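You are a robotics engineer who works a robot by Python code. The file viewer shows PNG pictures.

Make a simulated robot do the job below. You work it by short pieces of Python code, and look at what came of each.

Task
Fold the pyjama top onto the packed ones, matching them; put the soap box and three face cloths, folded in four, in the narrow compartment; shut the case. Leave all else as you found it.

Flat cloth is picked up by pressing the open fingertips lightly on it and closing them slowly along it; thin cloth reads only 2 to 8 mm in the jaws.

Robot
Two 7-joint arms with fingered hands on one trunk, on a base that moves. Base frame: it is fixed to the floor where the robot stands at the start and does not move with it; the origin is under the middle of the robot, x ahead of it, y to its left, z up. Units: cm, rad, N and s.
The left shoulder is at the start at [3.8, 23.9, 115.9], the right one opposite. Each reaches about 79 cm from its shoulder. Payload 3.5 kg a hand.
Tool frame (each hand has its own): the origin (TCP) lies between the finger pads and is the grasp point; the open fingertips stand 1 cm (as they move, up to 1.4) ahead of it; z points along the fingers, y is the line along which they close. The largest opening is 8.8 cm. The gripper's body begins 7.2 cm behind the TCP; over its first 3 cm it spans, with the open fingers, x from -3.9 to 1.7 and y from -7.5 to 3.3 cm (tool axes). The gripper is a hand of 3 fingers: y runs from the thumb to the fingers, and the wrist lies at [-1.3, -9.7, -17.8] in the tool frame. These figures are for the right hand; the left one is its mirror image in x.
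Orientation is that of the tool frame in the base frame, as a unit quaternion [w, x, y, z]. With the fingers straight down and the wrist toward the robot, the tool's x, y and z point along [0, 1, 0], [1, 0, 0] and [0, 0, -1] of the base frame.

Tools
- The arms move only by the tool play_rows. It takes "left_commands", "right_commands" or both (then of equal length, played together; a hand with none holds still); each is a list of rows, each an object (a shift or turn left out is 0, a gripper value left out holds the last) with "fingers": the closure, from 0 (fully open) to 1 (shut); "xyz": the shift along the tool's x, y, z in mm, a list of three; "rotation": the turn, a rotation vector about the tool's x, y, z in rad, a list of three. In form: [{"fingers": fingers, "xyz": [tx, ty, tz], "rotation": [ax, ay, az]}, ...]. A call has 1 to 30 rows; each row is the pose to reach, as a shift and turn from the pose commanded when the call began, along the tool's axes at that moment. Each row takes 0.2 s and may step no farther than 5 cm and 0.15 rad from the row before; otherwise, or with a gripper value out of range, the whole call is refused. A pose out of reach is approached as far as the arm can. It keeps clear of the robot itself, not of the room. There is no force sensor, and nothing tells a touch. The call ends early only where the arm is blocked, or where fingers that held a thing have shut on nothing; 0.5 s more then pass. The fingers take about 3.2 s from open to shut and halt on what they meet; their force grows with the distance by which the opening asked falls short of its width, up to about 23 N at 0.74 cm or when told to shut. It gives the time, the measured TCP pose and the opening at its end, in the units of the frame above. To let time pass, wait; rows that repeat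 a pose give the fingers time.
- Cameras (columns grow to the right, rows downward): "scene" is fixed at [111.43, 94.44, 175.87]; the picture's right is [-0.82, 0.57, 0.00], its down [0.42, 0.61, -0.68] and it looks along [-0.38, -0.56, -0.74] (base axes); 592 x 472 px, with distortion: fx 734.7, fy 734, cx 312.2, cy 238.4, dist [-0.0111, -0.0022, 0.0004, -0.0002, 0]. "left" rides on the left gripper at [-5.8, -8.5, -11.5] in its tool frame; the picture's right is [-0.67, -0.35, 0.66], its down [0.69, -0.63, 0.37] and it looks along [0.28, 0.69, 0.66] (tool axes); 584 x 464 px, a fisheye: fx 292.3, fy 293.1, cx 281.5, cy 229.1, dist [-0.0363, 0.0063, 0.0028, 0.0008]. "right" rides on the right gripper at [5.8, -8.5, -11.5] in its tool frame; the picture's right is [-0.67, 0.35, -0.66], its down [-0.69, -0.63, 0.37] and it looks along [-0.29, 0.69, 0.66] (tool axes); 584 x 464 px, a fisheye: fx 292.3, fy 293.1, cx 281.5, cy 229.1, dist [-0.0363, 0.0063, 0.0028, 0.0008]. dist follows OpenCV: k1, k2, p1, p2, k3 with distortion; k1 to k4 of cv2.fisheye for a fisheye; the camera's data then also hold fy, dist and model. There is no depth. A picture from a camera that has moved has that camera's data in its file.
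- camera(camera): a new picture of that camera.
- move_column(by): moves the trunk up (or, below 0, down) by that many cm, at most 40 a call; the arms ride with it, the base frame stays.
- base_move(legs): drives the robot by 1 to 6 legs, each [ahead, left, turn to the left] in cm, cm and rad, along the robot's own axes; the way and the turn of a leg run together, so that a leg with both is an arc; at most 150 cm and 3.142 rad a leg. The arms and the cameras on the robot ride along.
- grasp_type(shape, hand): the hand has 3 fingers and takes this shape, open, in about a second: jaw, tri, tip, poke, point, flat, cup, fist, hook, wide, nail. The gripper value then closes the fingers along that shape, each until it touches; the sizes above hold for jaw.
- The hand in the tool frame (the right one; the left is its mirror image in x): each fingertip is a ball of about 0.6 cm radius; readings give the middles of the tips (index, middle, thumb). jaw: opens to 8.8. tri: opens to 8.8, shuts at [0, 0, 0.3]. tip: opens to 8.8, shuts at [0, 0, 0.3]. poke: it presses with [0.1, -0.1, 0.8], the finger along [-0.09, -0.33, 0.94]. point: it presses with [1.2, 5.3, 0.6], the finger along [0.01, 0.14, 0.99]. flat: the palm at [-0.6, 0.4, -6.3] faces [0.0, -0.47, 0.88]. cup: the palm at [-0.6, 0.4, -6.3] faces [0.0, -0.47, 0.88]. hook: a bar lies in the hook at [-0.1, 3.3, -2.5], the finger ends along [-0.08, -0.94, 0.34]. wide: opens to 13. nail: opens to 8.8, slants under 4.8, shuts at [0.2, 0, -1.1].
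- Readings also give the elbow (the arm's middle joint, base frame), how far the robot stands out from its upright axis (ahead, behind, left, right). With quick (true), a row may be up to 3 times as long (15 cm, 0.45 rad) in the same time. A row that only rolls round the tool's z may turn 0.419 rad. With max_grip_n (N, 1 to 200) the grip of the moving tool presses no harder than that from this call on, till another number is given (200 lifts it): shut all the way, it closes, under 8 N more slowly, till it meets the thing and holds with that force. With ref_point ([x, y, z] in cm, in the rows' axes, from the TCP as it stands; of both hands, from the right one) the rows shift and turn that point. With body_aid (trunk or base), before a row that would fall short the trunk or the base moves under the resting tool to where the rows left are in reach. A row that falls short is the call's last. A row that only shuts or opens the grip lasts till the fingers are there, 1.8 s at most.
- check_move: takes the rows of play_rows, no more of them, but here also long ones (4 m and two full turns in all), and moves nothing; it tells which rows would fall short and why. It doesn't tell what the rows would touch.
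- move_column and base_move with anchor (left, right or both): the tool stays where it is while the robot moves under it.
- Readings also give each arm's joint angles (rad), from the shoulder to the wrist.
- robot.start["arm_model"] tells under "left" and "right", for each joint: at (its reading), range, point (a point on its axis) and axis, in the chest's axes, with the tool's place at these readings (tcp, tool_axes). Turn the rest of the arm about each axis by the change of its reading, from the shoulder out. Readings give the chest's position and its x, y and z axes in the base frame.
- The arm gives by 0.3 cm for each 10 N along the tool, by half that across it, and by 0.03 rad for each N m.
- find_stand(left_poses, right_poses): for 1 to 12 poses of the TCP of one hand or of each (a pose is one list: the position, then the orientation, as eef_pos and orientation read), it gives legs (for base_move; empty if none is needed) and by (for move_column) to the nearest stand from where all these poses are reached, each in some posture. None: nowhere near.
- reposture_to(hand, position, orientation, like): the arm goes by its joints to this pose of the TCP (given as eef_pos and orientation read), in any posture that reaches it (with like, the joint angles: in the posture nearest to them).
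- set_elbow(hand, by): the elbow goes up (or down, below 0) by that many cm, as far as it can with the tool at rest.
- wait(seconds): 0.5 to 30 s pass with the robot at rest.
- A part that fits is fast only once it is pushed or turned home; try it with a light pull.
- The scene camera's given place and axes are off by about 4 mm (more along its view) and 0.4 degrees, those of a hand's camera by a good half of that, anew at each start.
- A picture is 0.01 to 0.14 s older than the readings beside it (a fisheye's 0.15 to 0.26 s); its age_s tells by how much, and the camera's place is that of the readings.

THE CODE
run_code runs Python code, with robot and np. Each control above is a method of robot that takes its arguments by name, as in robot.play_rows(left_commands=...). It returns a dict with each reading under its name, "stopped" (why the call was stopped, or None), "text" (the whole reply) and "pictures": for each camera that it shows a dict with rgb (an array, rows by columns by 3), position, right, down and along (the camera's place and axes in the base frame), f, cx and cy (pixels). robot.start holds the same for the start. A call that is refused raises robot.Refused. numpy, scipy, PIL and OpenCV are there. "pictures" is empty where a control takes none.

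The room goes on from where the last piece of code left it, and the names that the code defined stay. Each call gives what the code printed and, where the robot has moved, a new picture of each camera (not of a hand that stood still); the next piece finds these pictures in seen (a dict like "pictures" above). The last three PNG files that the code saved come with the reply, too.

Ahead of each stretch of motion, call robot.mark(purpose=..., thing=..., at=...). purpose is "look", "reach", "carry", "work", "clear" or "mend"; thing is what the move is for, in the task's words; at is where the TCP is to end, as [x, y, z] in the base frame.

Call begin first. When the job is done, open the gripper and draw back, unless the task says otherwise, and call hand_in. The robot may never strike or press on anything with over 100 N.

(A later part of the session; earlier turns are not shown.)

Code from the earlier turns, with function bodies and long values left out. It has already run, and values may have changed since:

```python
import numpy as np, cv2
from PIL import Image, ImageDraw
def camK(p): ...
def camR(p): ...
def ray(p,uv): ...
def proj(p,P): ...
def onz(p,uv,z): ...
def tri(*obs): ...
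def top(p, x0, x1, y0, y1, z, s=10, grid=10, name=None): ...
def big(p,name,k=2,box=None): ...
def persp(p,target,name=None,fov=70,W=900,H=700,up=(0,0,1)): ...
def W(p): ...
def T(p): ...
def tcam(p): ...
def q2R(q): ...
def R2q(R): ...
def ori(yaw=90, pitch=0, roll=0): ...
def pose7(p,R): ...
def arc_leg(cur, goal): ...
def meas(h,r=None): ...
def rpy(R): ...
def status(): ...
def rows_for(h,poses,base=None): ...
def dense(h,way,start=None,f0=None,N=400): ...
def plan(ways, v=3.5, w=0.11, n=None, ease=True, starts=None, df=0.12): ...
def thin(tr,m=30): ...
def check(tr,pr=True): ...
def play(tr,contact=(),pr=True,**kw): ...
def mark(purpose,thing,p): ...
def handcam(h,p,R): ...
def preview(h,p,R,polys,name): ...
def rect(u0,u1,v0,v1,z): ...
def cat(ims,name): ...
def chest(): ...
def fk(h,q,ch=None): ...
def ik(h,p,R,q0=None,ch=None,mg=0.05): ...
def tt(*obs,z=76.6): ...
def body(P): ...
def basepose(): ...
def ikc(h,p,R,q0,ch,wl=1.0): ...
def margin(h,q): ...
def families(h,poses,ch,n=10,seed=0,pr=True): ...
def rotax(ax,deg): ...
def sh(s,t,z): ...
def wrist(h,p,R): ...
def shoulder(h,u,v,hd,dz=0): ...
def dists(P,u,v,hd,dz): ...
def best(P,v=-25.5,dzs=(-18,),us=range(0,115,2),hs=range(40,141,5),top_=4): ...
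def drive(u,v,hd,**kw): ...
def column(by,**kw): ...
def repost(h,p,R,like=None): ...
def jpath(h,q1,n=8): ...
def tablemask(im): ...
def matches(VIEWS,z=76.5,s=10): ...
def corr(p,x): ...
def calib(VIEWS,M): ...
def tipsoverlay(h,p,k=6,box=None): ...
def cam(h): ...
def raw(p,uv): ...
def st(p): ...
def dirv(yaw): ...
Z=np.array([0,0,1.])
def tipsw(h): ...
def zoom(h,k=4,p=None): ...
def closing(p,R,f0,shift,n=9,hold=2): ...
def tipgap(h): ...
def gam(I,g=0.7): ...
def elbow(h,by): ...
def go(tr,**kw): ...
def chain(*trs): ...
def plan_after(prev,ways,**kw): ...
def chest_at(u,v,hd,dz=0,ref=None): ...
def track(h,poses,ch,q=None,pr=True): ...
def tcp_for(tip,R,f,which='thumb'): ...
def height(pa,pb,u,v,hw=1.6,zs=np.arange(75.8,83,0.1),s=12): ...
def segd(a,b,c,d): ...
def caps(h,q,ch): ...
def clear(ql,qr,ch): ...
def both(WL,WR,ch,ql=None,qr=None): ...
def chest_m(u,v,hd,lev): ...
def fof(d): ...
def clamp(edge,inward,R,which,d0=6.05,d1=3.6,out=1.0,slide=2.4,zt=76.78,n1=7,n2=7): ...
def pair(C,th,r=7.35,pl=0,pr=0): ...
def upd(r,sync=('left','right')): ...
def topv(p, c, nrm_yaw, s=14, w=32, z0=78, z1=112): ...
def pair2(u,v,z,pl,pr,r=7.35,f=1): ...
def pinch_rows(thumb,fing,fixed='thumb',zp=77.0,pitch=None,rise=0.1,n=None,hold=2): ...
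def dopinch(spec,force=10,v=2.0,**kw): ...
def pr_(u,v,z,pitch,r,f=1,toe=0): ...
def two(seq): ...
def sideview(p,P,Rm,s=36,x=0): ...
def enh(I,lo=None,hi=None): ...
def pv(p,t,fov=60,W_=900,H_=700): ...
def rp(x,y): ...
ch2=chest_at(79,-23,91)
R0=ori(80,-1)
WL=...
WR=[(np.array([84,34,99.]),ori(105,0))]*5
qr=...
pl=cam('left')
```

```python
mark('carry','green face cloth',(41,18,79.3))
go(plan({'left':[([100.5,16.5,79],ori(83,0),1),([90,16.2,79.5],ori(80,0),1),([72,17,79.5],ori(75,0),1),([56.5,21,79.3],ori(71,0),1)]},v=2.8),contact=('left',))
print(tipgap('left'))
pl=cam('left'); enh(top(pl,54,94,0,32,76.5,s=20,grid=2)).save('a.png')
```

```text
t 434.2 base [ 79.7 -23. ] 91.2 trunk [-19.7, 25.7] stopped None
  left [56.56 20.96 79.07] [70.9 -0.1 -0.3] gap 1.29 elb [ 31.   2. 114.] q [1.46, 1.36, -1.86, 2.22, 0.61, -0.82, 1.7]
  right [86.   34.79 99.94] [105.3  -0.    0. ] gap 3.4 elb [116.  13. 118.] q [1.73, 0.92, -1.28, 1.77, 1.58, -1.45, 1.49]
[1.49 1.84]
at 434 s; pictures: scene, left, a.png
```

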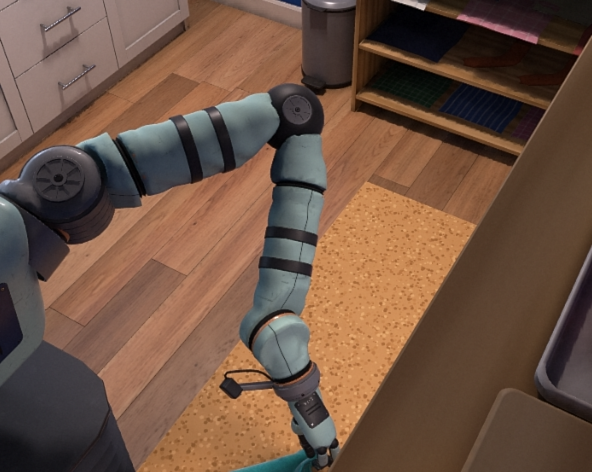

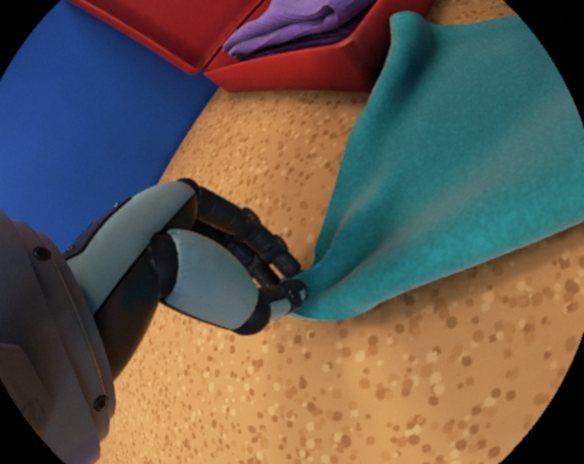

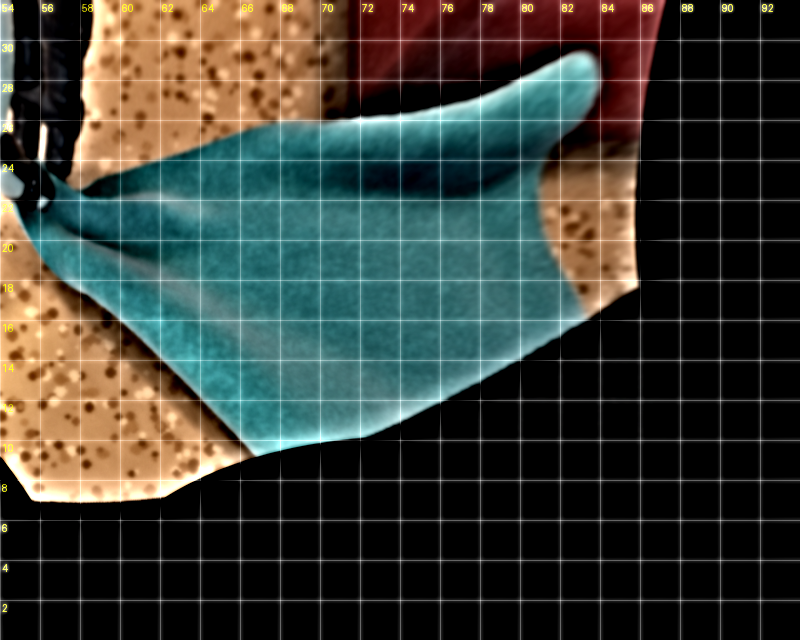

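```python
drive(70,-23,98.7)
mark('reach','green face cloth',(63.5,21,86))
go(plan({'right':[([65.5,27,92],ori(114,0),0.6),([63.5,21,86],ori(115,0),0.6)]},v=3.5))
pl=cam('left'); prr=cam('right')
cat([enh(top(pl,42,76,2,32,76.5,s=22,grid=2)),enh(top(prr,42,76,2,32,76.5,s=22,grid=2))],'a.png')
```

```text
t 435.9 base [ 69.8 -22.6] 99.0 trunk [-19.6, 25.8] stopped None
  left [41.06 17.23 79.14] [78.8 -0.2 -0.3] gap 1.29 elb [ 19.  -5. 114.] q [1.46, 1.36, -1.86, 2.22, 0.61, -0.82, 1.7]
  right [68.32 34.97 99.96] [113.1  -0.    0. ] gap 3.4 elb [101.  18. 118.] q [1.73, 0.92, -1.28, 1.77, 1.58, -1.45, 1.49]
t 438.7 base [ 69.9 -22.5] 99.0 trunk [-19.6, 25.8] stopped None
  left [41.08 17.26 79.12] [78.7 -0.2 -0.3] gap 1.29 elb [ 19.  -5. 114.] q [1.46, 1.36, -1.86, 2.22, 0.61, -0.82, 1.7]
  right [63.71 21.02 85.95] [1.15e+02 1.00e-01 2.00e-01] gap 3.4 elb [ 97.  19. 110.] q [1.54, 0.7, -1.48, 2.12, 1.19, -1.62, 2.09]
at 439 s; pictures: scene, right, left, a.png
```

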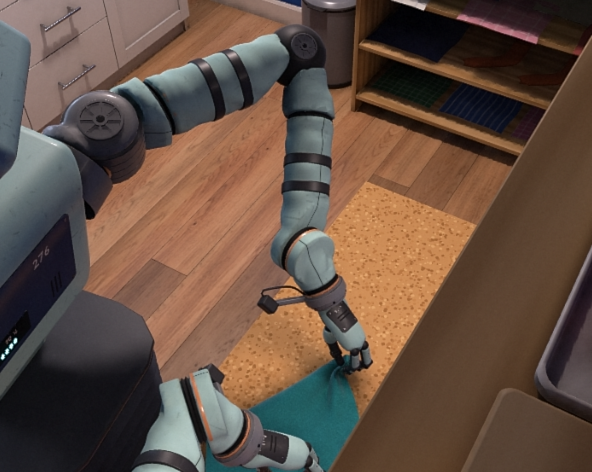

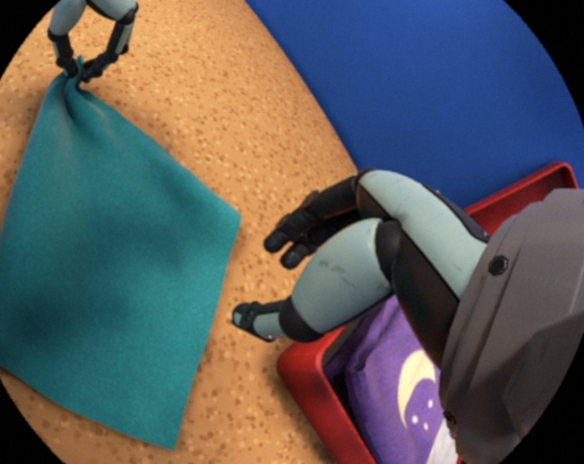

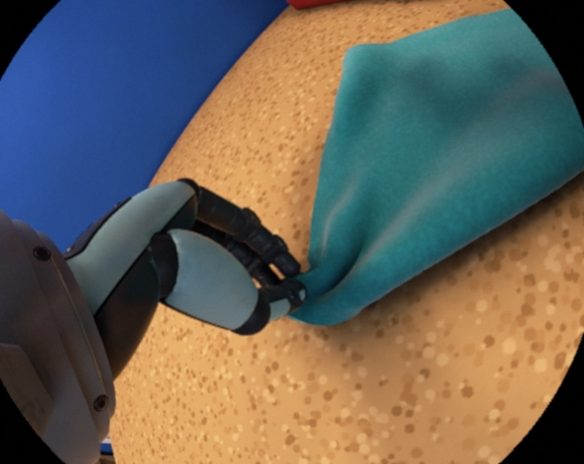

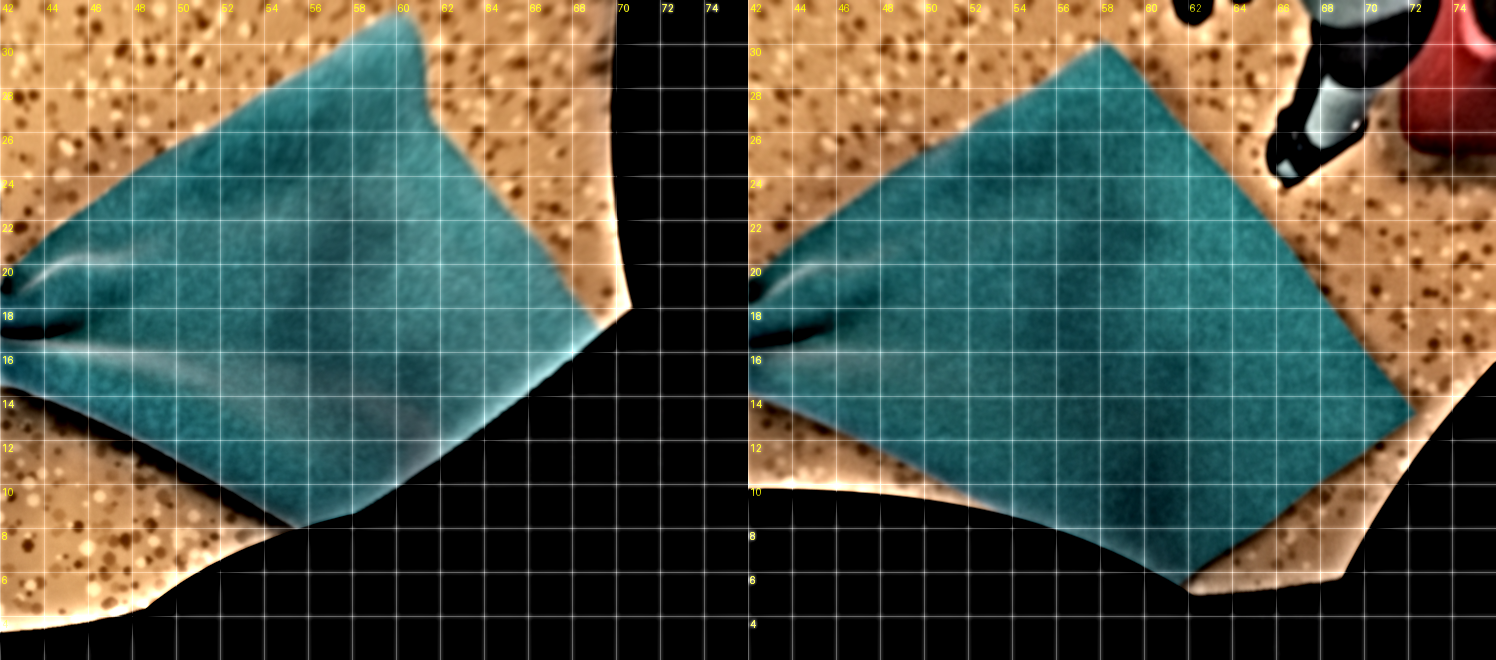

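```python
mark('work','green face cloth',(63.6,18.6,77.3))
Rs=ori(124,0); fs=fof(3.6)
tr=plan({'right':[([60.6,22.8,80.5],Rs,fs),([60.5,22.8,77.3],Rs,fs)]},v=2.4)
t2=plan_after(tr,{'right':[([63.6,18.6,77.3],Rs,fs)]},v=1.0)
t3=plan_after(t2,{'right':[([63.5,18.8,80],Rs,fs),([60.5,23,83],ori(124,0),0.62)]},v=2.4)
go(chain(tr,t2,t3),contact=('right',))
pl=cam('left'); prr=cam('right')
cat([enh(top(pl,42,76,6,36,76.5,s=22,grid=2)),enh(top(prr,42,76,6,36,76.5,s=22,grid=2))],'a.png')
```

```text
t 442.8 base [ 69.9 -22.5] 99.0 trunk [-19.6, 25.8] stopped None
  left [41.06 17.27 79.12] [78.7 -0.2 -0.4] gap 1.29 elb [ 19.  -5. 114.] q [1.46, 1.36, -1.86, 2.22, 0.61, -0.82, 1.7]
  right [60.53 23.01 83.07] [124.   -0.3  -0.3] gap 3.15 elb [ 95.  19. 108.] q [1.5, 0.63, -1.48, 1.94, 1.09, -1.41, 1.8]
at 443 s; pictures: scene, right, a.png
```

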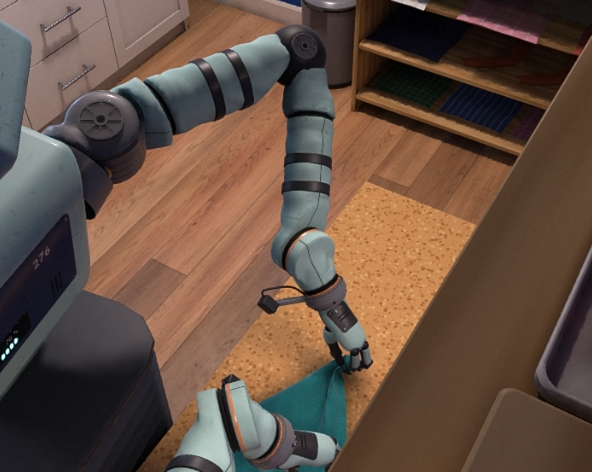

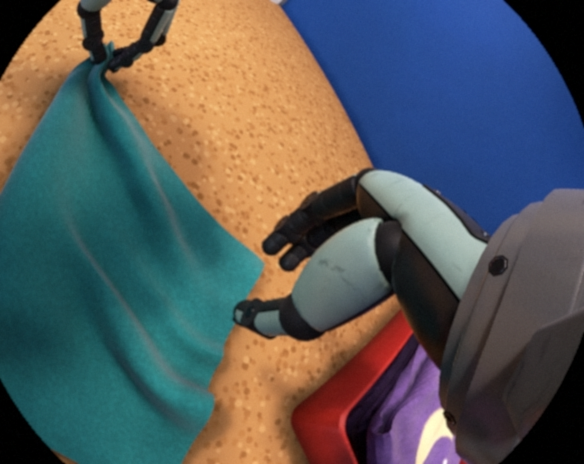

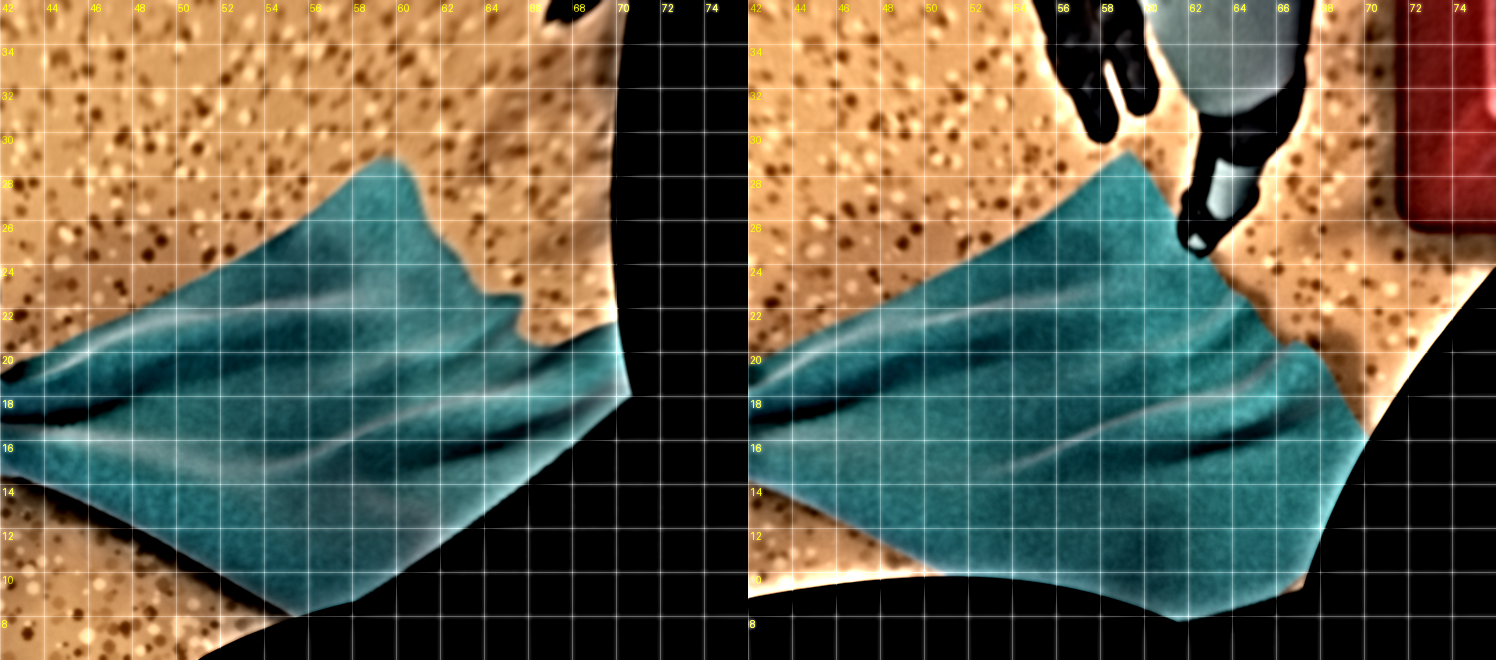

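```python
gam(pv(prr,[59,27,76.5],25,600,600)).save('a.png')
mark('reach','green face cloth',(59.2,25.9,77.1))
dopinch({'right':dict(thumb=(59.9,25.0),fing=(57.3,28.55),fixed='thumb',zp=77.03,pitch=-1)},n=9)
```

```text
t 446.6 base [ 69.9 -22.5] 99.0 trunk [-19.6, 25.8] stopped None
  left [41.06 17.26 79.12] [78.7 -0.2 -0.4] gap 1.29 elb [ 19.  -5. 114.] q [1.46, 1.36, -1.86, 2.22, 0.61, -0.82, 1.7]
  right [59.33 25.78 77.16] [126.   -1.2  -0.4] gap 0.93 elb [ 93.  18. 104.] q [1.4, 0.54, -1.5, 1.7, 0.98, -1.23, 1.61]
right gap 0.93 [1.59 2.  ] [[58.41, 26.21, 76.88], [59.58, 27.17, 76.82], [59.61, 25.18, 77.07]]
at 447 s; pictures: scene, right, a.png, z.png
```

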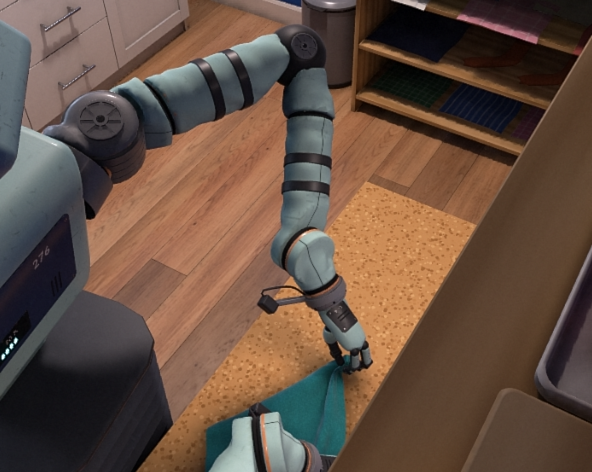

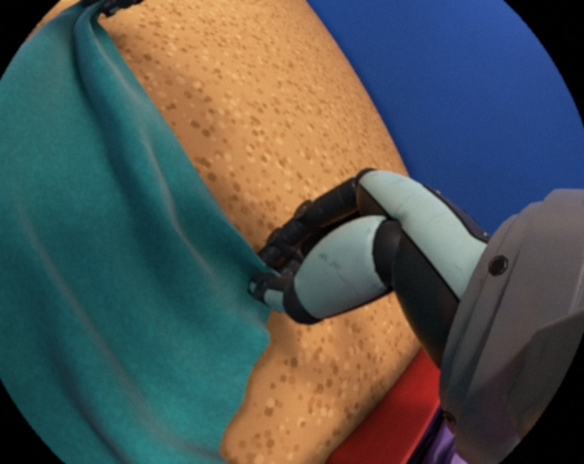

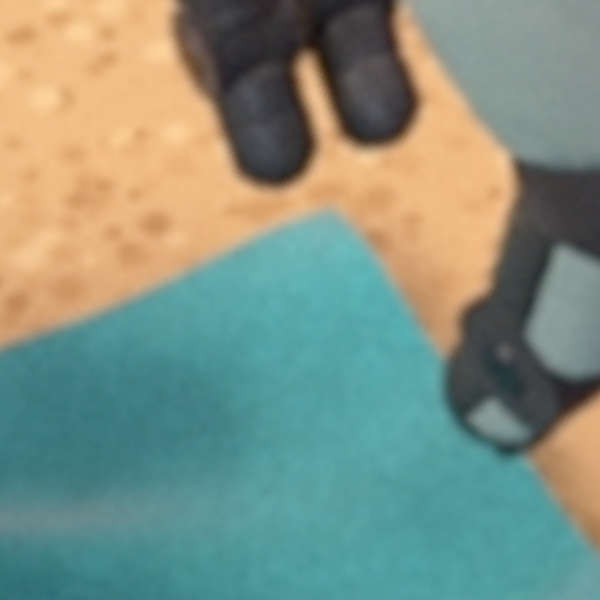

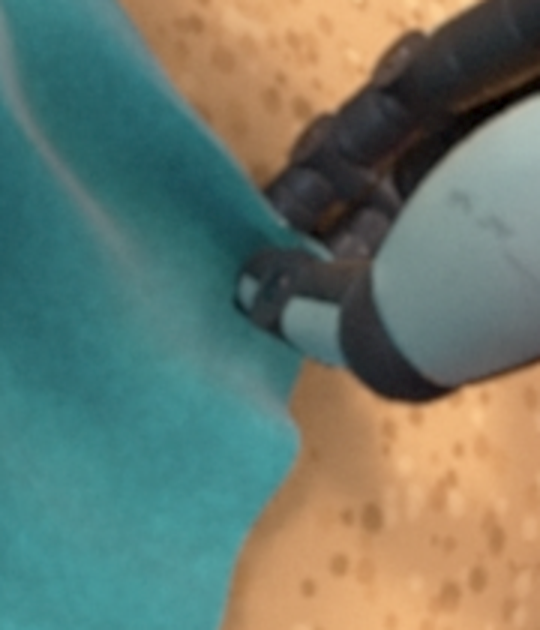

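```python
mark('work','green face cloth',(53,38,103))
r=10.4
tr=plan({'left':[([41.5,19.5,84],ori(80,0),1),([42.3,26,94],ori(85,5),1),([53-r,33,101],ori(90,12),1),([53-r,38,103],ori(90,18),1)],
         'right':[([61,25.3,83.5],ori(116,0),1),([62.7,28,94],ori(102,5),1),([53+r,33,101],ori(92,12),1),([53+r,38,103],ori(90,18),1)]},v=3)
go(tr,contact=('left','right'))
pl=cam('left'); prr=cam('right')
cat([gam(Image.fromarray(pl['rgb'])),gam(Image.fromarray(prr['rgb']))],'a.png')
cat([zoom('left',3,pl),zoom('right',3,prr)],'b.png')
```

```text
t 450.3 base [ 69.9 -22.5] 99.0 trunk [-19.6, 25.8] stopped None
  left [ 42.5   37.97 103.05] [89.9 18.2  0.2] gap 1.29 elb [ 24.   0. 123.] q [1.96, 1.19, -1.73, 1.78, 1.18, -0.89, 1.5]
  right [ 63.29  38.   103.  ] [90.  18.  -0.3] gap 0.89 elb [ 93.  19. 118.] q [1.84, 0.68, -1.36, 1.68, 1.36, -1.83, 2.17]
at 450 s; pictures: scene, right, left, a.png, b.png
```

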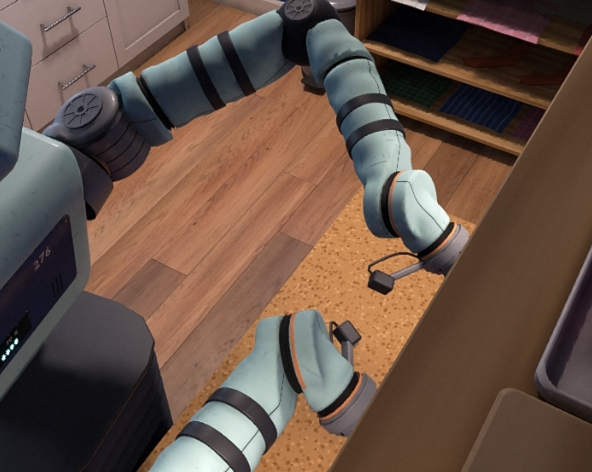

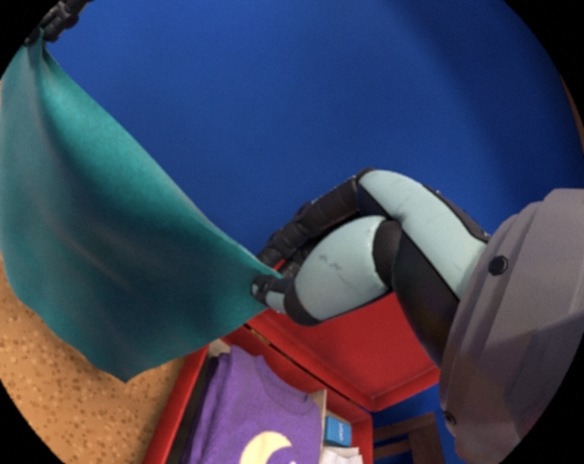

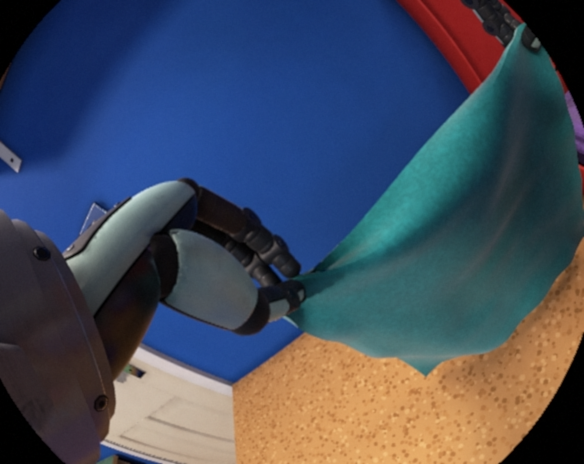

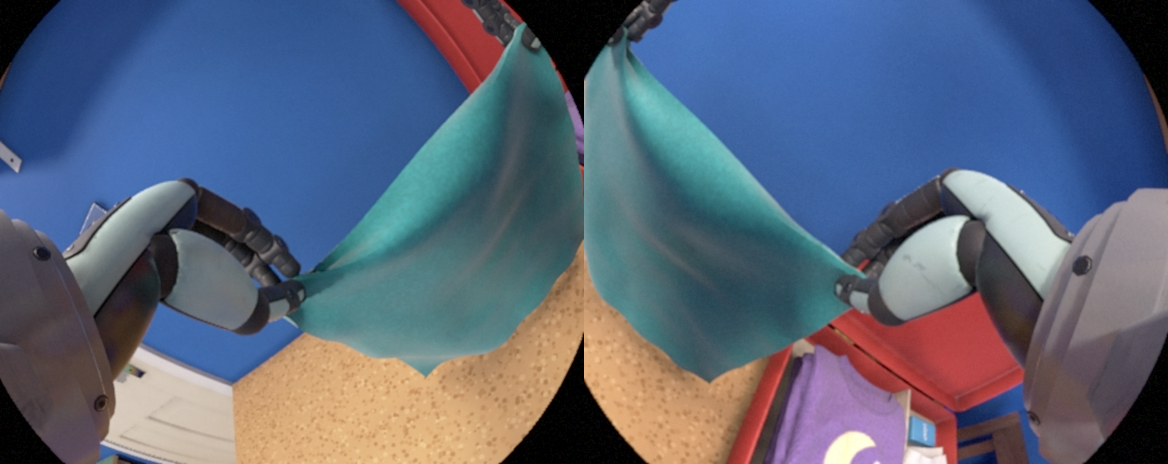

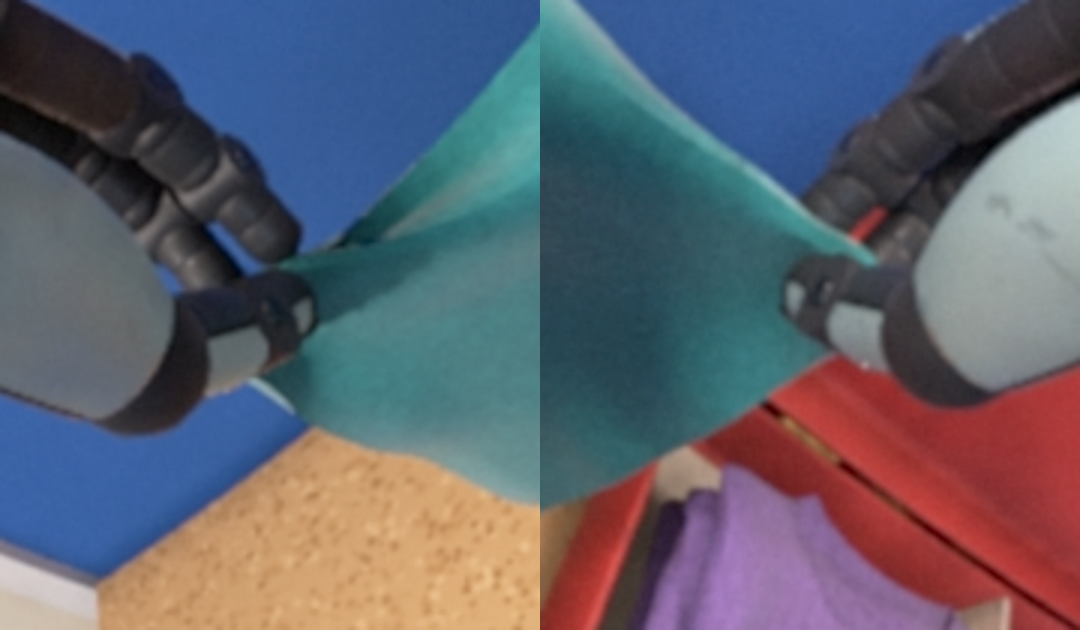

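```python
mark('work','green face cloth',(53,17.5,84.3))
r=11.0
seq=[pr_(53,42,101,24,r),pr_(53,39.8,97.5,24,r),pr_(53,31.5,91.3,21,r),pr_(53,23.5,86.7,14,r),pr_(53,17.5,84.3,7,r,toe=4)]
tr=plan(two(seq),v=2.8)
track('left',[(p,R) for p,R,f in tr['left']][::3],chest())
go(tr,contact=('left','right'))
pl=cam('left'); prr=cam('right')
cat([enh(top(pl,36,70,14,44,76.5,s=20,grid=2)),enh(top(prr,36,70,14,44,76.5,s=20,grid=2))],'a.png')
gam(pv(cam('scene'),[50,18,82],16,700,700)).save('b.png')
```

```text
left [1.73, 1.16, -1.43, 1.71, 1.16, -0.98, 1.4] err 0.0 mg 0.80 elb [24.0, 2.0, 119.0] wr [41.0, 25.0, 116.0]
  left [1.47, 1.13, -1.28, 1.76, 0.85, -0.97, 1.51] err 0.0 mg 0.76 elb [23.0, 1.0, 113.0] wr [41.0, 24.0, 110.0]
  left [1.25, 1.21, -1.18, 2.0, 0.74, -1.09, 1.63] err 0.0 mg 0.51 elb [20.0, -2.0, 110.0] wr [41.0, 17.0, 105.0]
  left [1.03, 1.27, -1.08, 2.2, 0.74, -1.21, 1.67] err 0.0 mg 0.31 elb [19.0, -6.0, 107.0] wr [41.0, 12.0, 102.0]
  left [0.77, 1.32, -0.91, 2.35, 0.82, -1.26, 1.55] err 0.0 mg 0.17 elb [17.0, -10.0, 105.0] wr [40.0, 7.0, 101.0]
t 454.0 base [ 69.9 -22.5] 99.0 trunk [-19.6, 25.8] stopped None
  left [41.98 17.52 84.33] [86.1  7.4  0. ] gap 0.7 elb [ 18.  -6. 115.] q [1.48, 1.43, -1.76, 2.39, 0.61, -1.07, 1.93]
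  right [64.03 17.51 84.33] [94.1  7.  -0.2] gap 0.85 elb [ 91.  19. 107.] q [1.54, 0.5, -1.57, 2.16, 1.4, -2.23, 2.89]
at 454 s; pictures: scene, right, left, a.png, b.png
```

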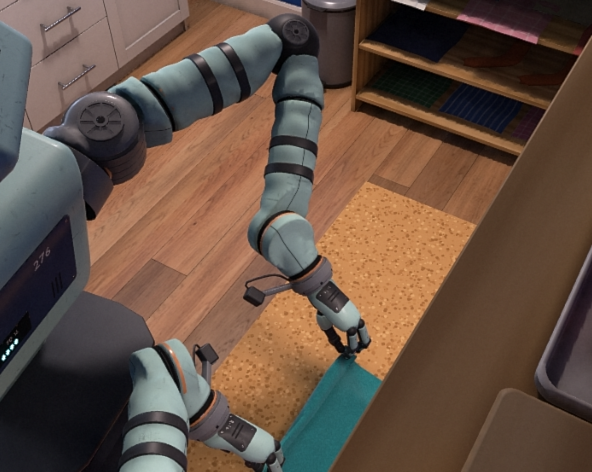

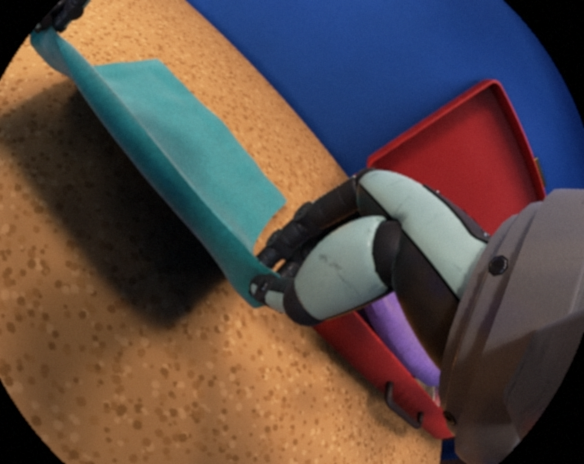

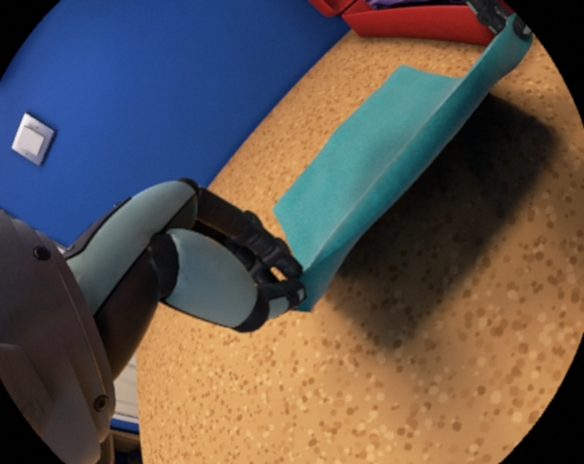

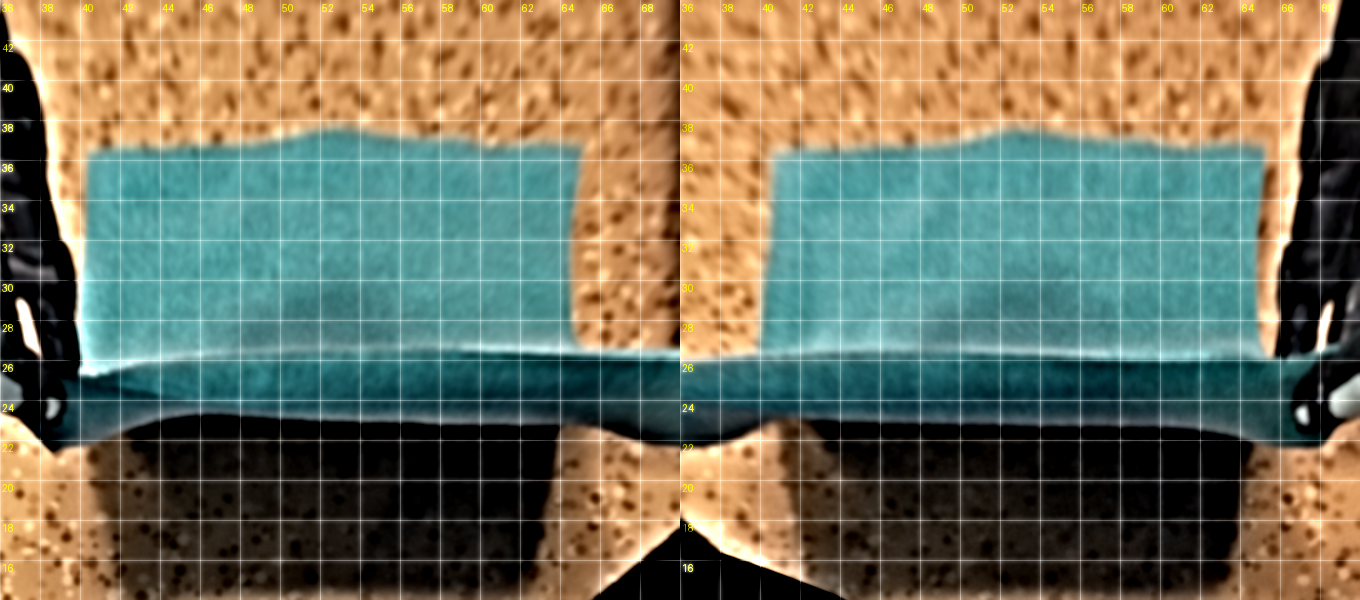

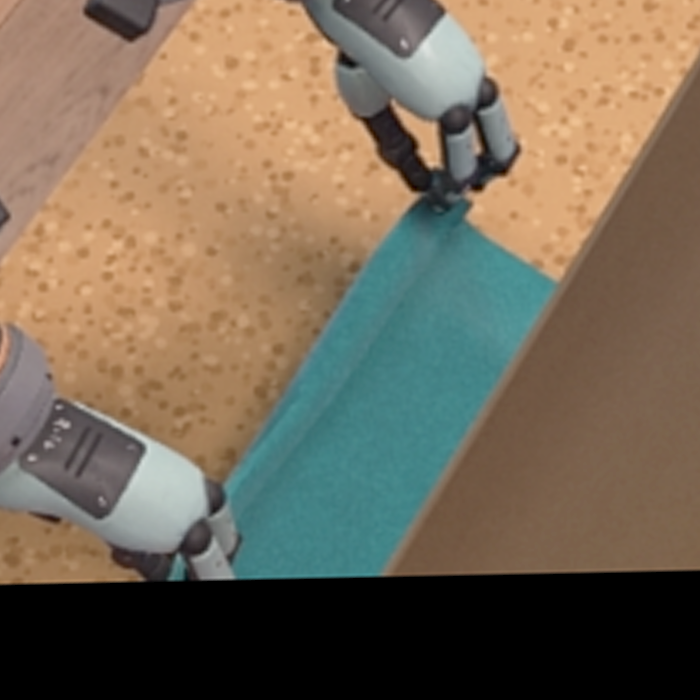

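```python
mark('work','green face cloth',(52.8,34.7,79.8))
uc=52.8
seq=[pr_(uc,22.5,86.2,2,r),pr_(uc,29,84.8,-4,r),pr_(uc,33.8,82.4,-9,r),pr_(uc,35.2,80.6,-12,r),pr_(uc,34.7,79.8,-13,r)]
tr=plan(two(seq),v=2.2)
rel=[pr_(uc,34.7,79.8,-13,r,f=1),pr_(uc,34.7,79.8,-13,r,f=0.88),pr_(uc,34.7,80.1,-13,r,f=0.76),pr_(uc,34.7,80.9,-13,r,f=0.66)]
go(chain(tr,two(rel)),contact=('left','right'))
mark('clear','green face cloth',(53,32,87))
tr=plan({'left':[([41.8,34.4,84.5],ori(86,-8),0.6),([44,31,87.5],ori(56,0),0.58)],'right':[([63.8,34.4,84.5],ori(96,-8),0.6),([67,31,88.5],ori(132,0),0.58)]},v=3)
go(tr,contact=('left','right'))
pl=cam('left'); prr=cam('right')
cat([enh(top(pl,36,70,18,44,77,s=20,grid=2)),enh(top(prr,36,70,18,44,77,s=20,grid=2))],'a.png')
```

```text
t 457.6 base [ 69.9 -22.5] 99.0 trunk [-19.6, 25.8] stopped None
  left [41.73 34.72 80.84] [ 89.8 -12.9  -0.2] gap 2.92 elb [ 28.   6. 114.] q [1.66, 0.9, -1.81, 1.39, 1.65, -0.86, 1.05]
  right [63.79 34.74 80.86] [ 89.9 -12.9  -0.3] gap 2.77 elb [ 92.  19. 105.] q [1.43, 0.49, -1.28, 1.35, 1.41, -1.61, 1.85]
t 459.9 base [ 69.9 -22.5] 99.0 trunk [-19.6, 25.8] stopped None
  left [43.95 31.08 87.53] [56.  -0.1 -0. ] gap 3.7 elb [ 23.   1. 116.] q [1.64, 1.16, -1.67, 1.71, 1.72, -0.62, 0.34]
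  right [67.04 30.99 88.55] [ 1.323e+02 -1.000e-01 -2.000e-01] gap 3.48 elb [102.  17. 107.] q [1.35, 0.85, -1.15, 1.86, 1.31, -1.28, 1.15]
at 460 s; pictures: scene, right, left, a.png
```

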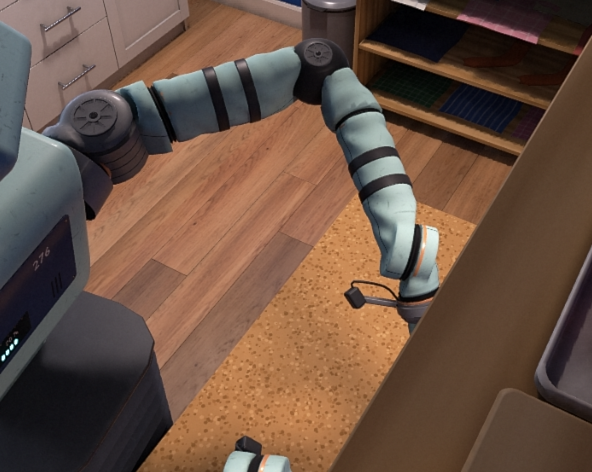

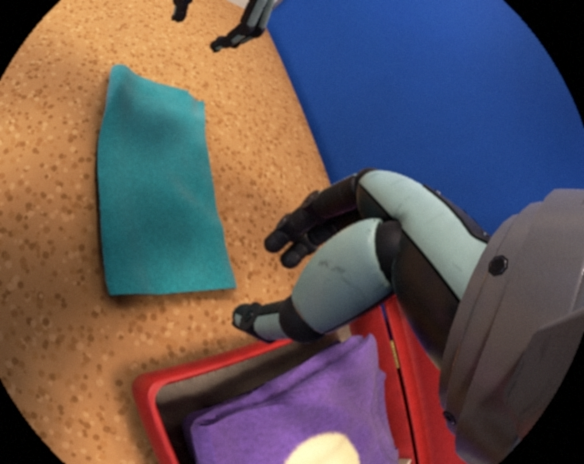

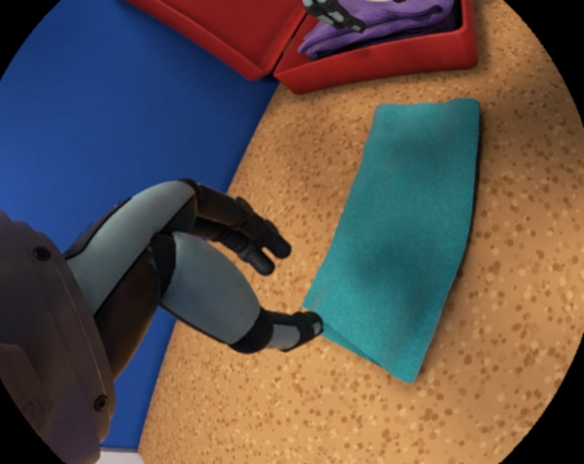

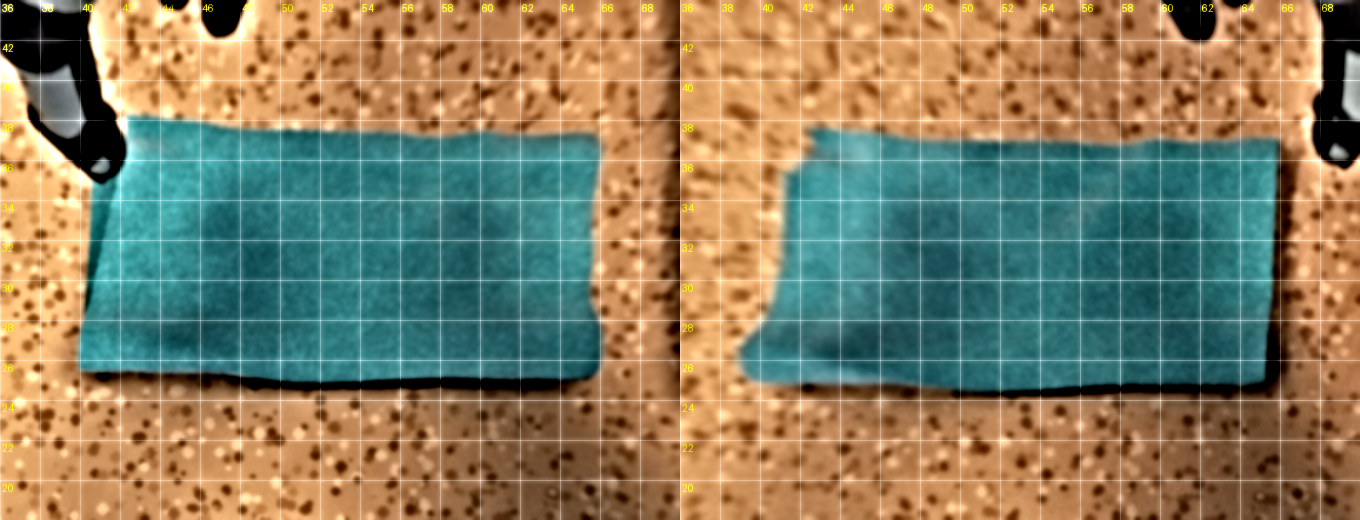

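```python
R2=ori(1,-10)
rows=clamp((65.5,31.0),dirv(180),R2,'fing',d0=5.5,d1=3.1,out=0.95,slide=2.8,zt=76.72)
mark('reach','green face cloth',rows[-1][0])
tr=plan({'left':[([51,31,87.5],ori(36,-3),0.56),([60,31,85],ori(10,-8),rows[0][2]),(rows[0][0]+2.5*Z,R2,rows[0][2]),rows[0]],
         'right':[([75,29.5,91.5],ori(142,0),0.55),([81,27.5,93],ori(152,2),0.5),([82,27,93],ori(156,3),0.5),([82,27,93],ori(156,3),0.5)]},v=2.6)
hold=tr['right'][-1]
rr=[rows[0]]+rows+[rows[-1]]*2
go(chain(tr,{'left':rr,'right':[hold]*len(rr)}),contact=('left',),max_grip_n=10)
print(tipgap('left'),tipsw('left'))
cat([zoom('left',3),gam(pv(cam('right'),[63,31,78],35,630,630))],'a.png')
```

```text
t 467.6 base [ 69.9 -22.5] 99.0 trunk [-19.6, 25.8] stopped None
  left [62.14 30.95 77.35] [  1.  -10.1   0.1] gap 0.85 elb [ 39.  10. 106.] q [1.5, 0.46, -1.49, 1.08, 2.21, -1.1, -0.66]
  right [81.99 26.97 93.  ] [1.559e+02 3.300e+00 1.000e-01] gap 4.25 elb [116.   8. 112.] q [1.14, 1.42, -0.96, 2.09, 1.86, -0.94, 0.17]
[1.73 1.89] [[63.02, 30.4, 76.94], [62.97, 31.83, 76.89], [61.42, 30.87, 77.4]]
at 468 s; pictures: scene, right, left, a.png
```

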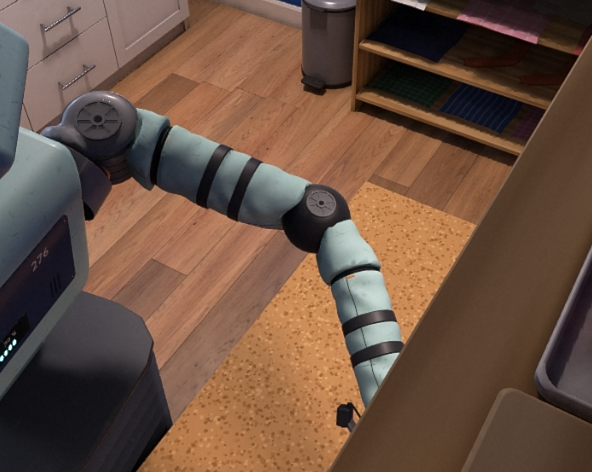

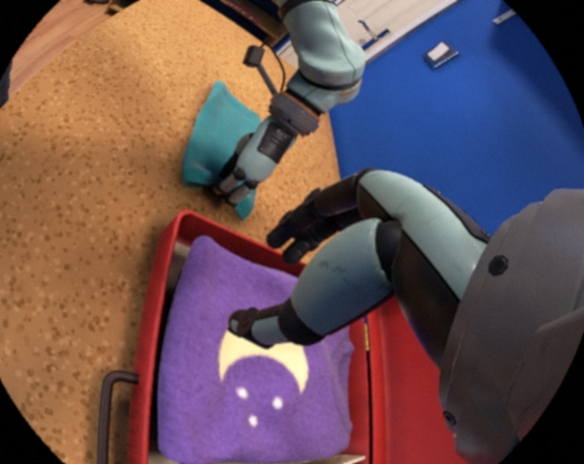

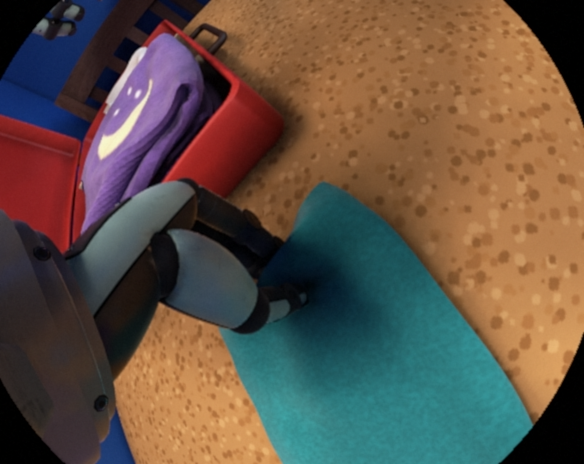

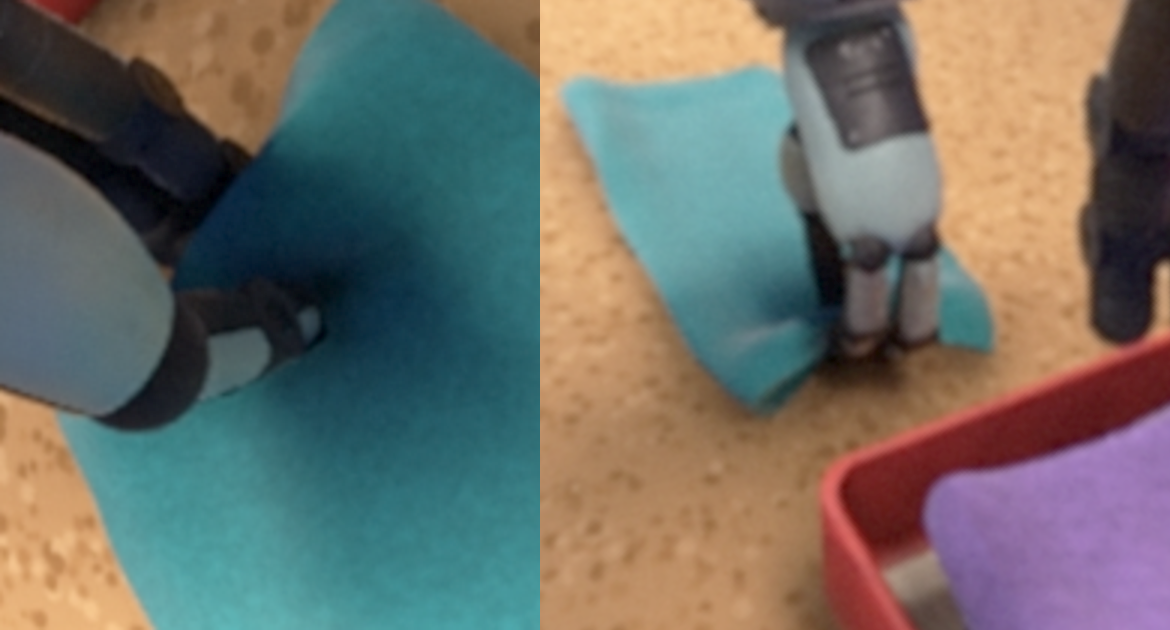

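```python
mark('work','green face cloth',(53.5,31.2,86.8))
tr=plan({'left':[([61.6,31,81],ori(1,-6),1),([58.6,31.1,85],ori(1,0),1),([53.5,31.2,86.8],ori(1,4),1)],
         'right':[([80,27.5,93],ori(158,3),0.5),([78,28,92.5],ori(160,4),0.5),([75,28.5,92],ori(163,5),0.5)]},v=2.2)
go(tr,contact=('left',))
pl=cam('left'); prr=cam('right')
cat([zoom('left',3,pl),gam(pv(prr,[52,31,81],40,800,630))],'a.png')
```

```text
t 470.3 base [ 69.9 -22.5] 99.0 trunk [-19.6, 25.8] stopped None
  left [53.36 31.19 86.8 ] [1.  4.  0.2] gap 0.89 elb [ 29.   7. 109.] q [1.44, 0.81, -1.27, 1.26, 2.5, -1.25, -0.84]
  right [75.   28.52 91.94] [162.9   4.9  -0. ] gap 4.25 elb [111.  12. 109.] q [1.21, 1.18, -1.0, 1.96, 1.82, -0.99, 0.14]
at 470 s; pictures: scene, right, left, a.png
```

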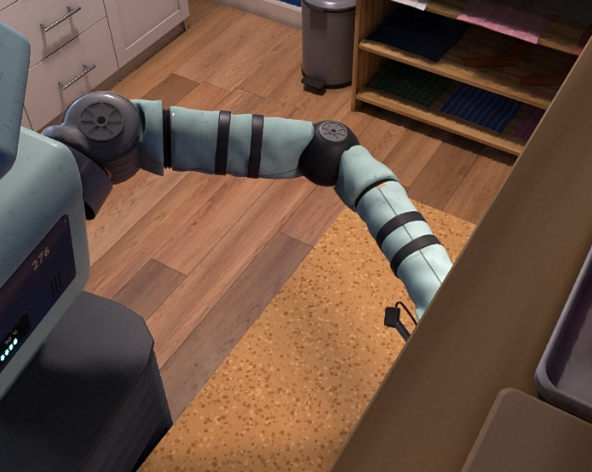

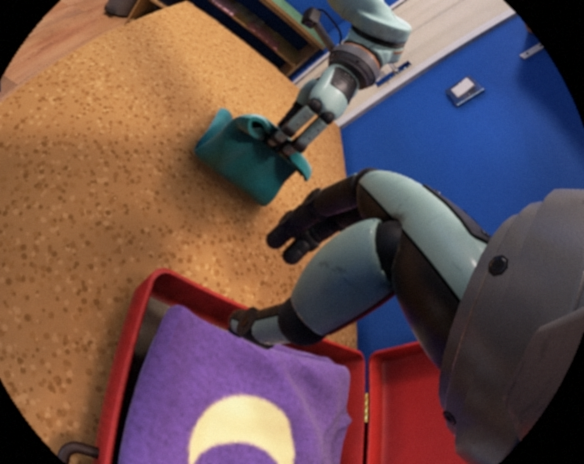

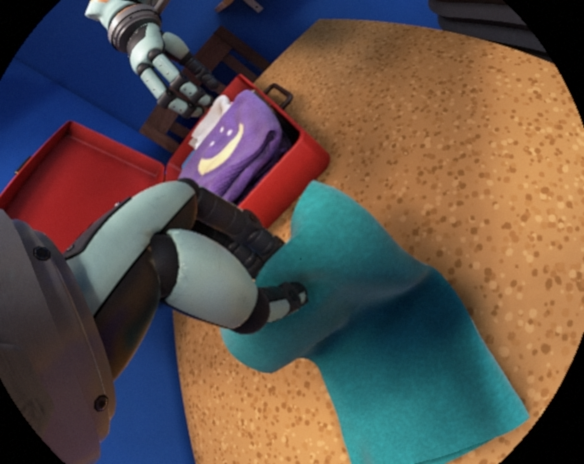

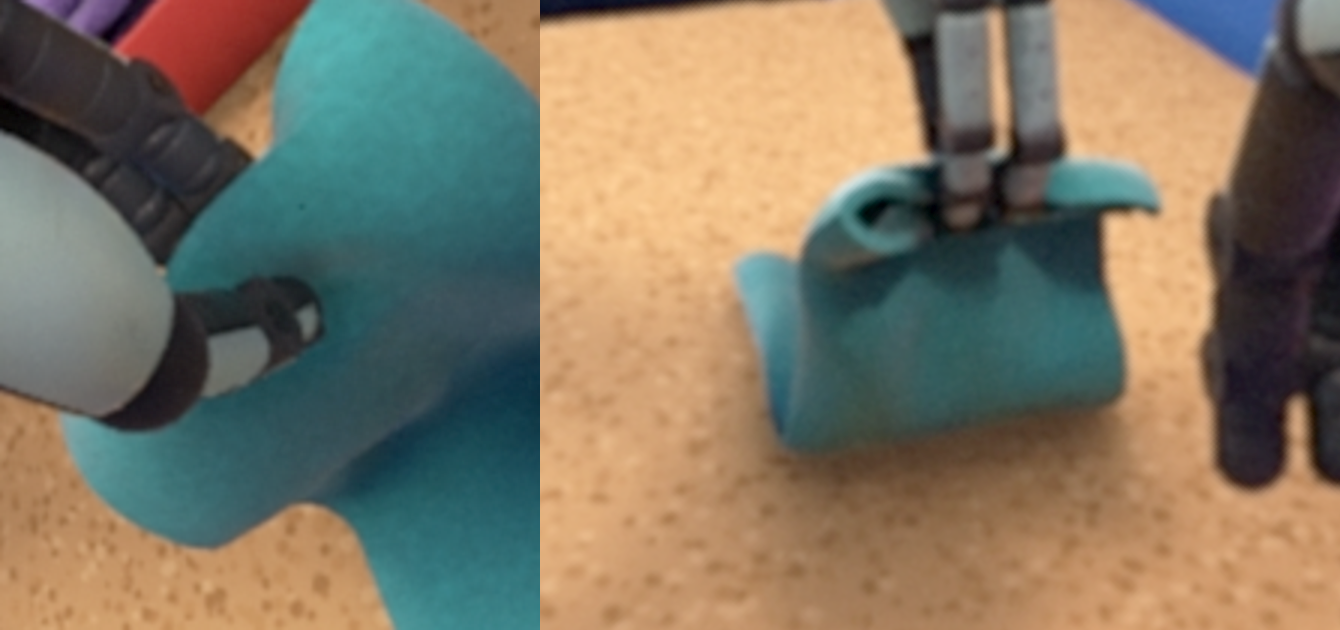

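```python
mark('work','green face cloth',(44.1,31.3,80.3))
Re=ori(2,15); P=np.array([44.1,31.3,80.3])
tr=plan({'left':[([49.5,31.3,86],ori(1,8),1),([46,31.3,83],ori(2,12),1),(P,Re,1)]},v=2.2)
t1={'left':[(P,Re,1),(P,Re,0.88),(P+0.3*Z,Re,0.76),(P+1.0*Z,Re,0.66)]}
go(chain(tr,t1),contact=('left',))
mark('clear','green face cloth',(34,30,88))
go(plan({'left':[(P+[0,0,5],ori(6,10),0.58),([34,30,88],ori(25,0),0.56)],'right':[([68,30,90.5],ori(168,8),0.48),([56,31.2,86],ori(176,15),0.47)]},v=3),contact=('left',))
pl=cam('left'); prr=cam('right')
cat([enh(top(pl,36,62,18,44,77.6,s=24,grid=2)),enh(top(prr,36,62,18,44,77.6,s=24,grid=2))],'a.png')
```

```text
t 473.6 base [ 69.9 -22.5] 99.0 trunk [-19.6, 25.8] stopped None
  left [44.03 31.27 81.31] [ 2. 15. -0.] gap 2.92 elb [ 28.   3. 101.] q [1.11, 0.75, -0.82, 0.94, 2.54, -1.61, -1.06]
  right [74.97 28.51 91.94] [162.9   4.9  -0. ] gap 4.25 elb [111.  12. 109.] q [1.21, 1.18, -1.0, 1.95, 1.82, -0.99, 0.14]
t 476.4 base [ 69.8 -22.6] 99.0 trunk [-19.6, 25.8] stopped None
  left [33.93 29.96 88.05] [24.8 -0.1 -0.1] gap 3.77 elb [ 21.  -2. 107.] q [1.15, 1.12, -0.89, 1.31, 2.34, -1.39, -0.62]
  right [56.05 31.13 86.04] [176.2  14.8  -0. ] gap 4.55 elb [ 95.  17. 101.] q [1.25, 0.56, -1.01, 1.39, 1.8, -0.9, -0.27]
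at 476 s; pictures: scene, right, left, a.png
```

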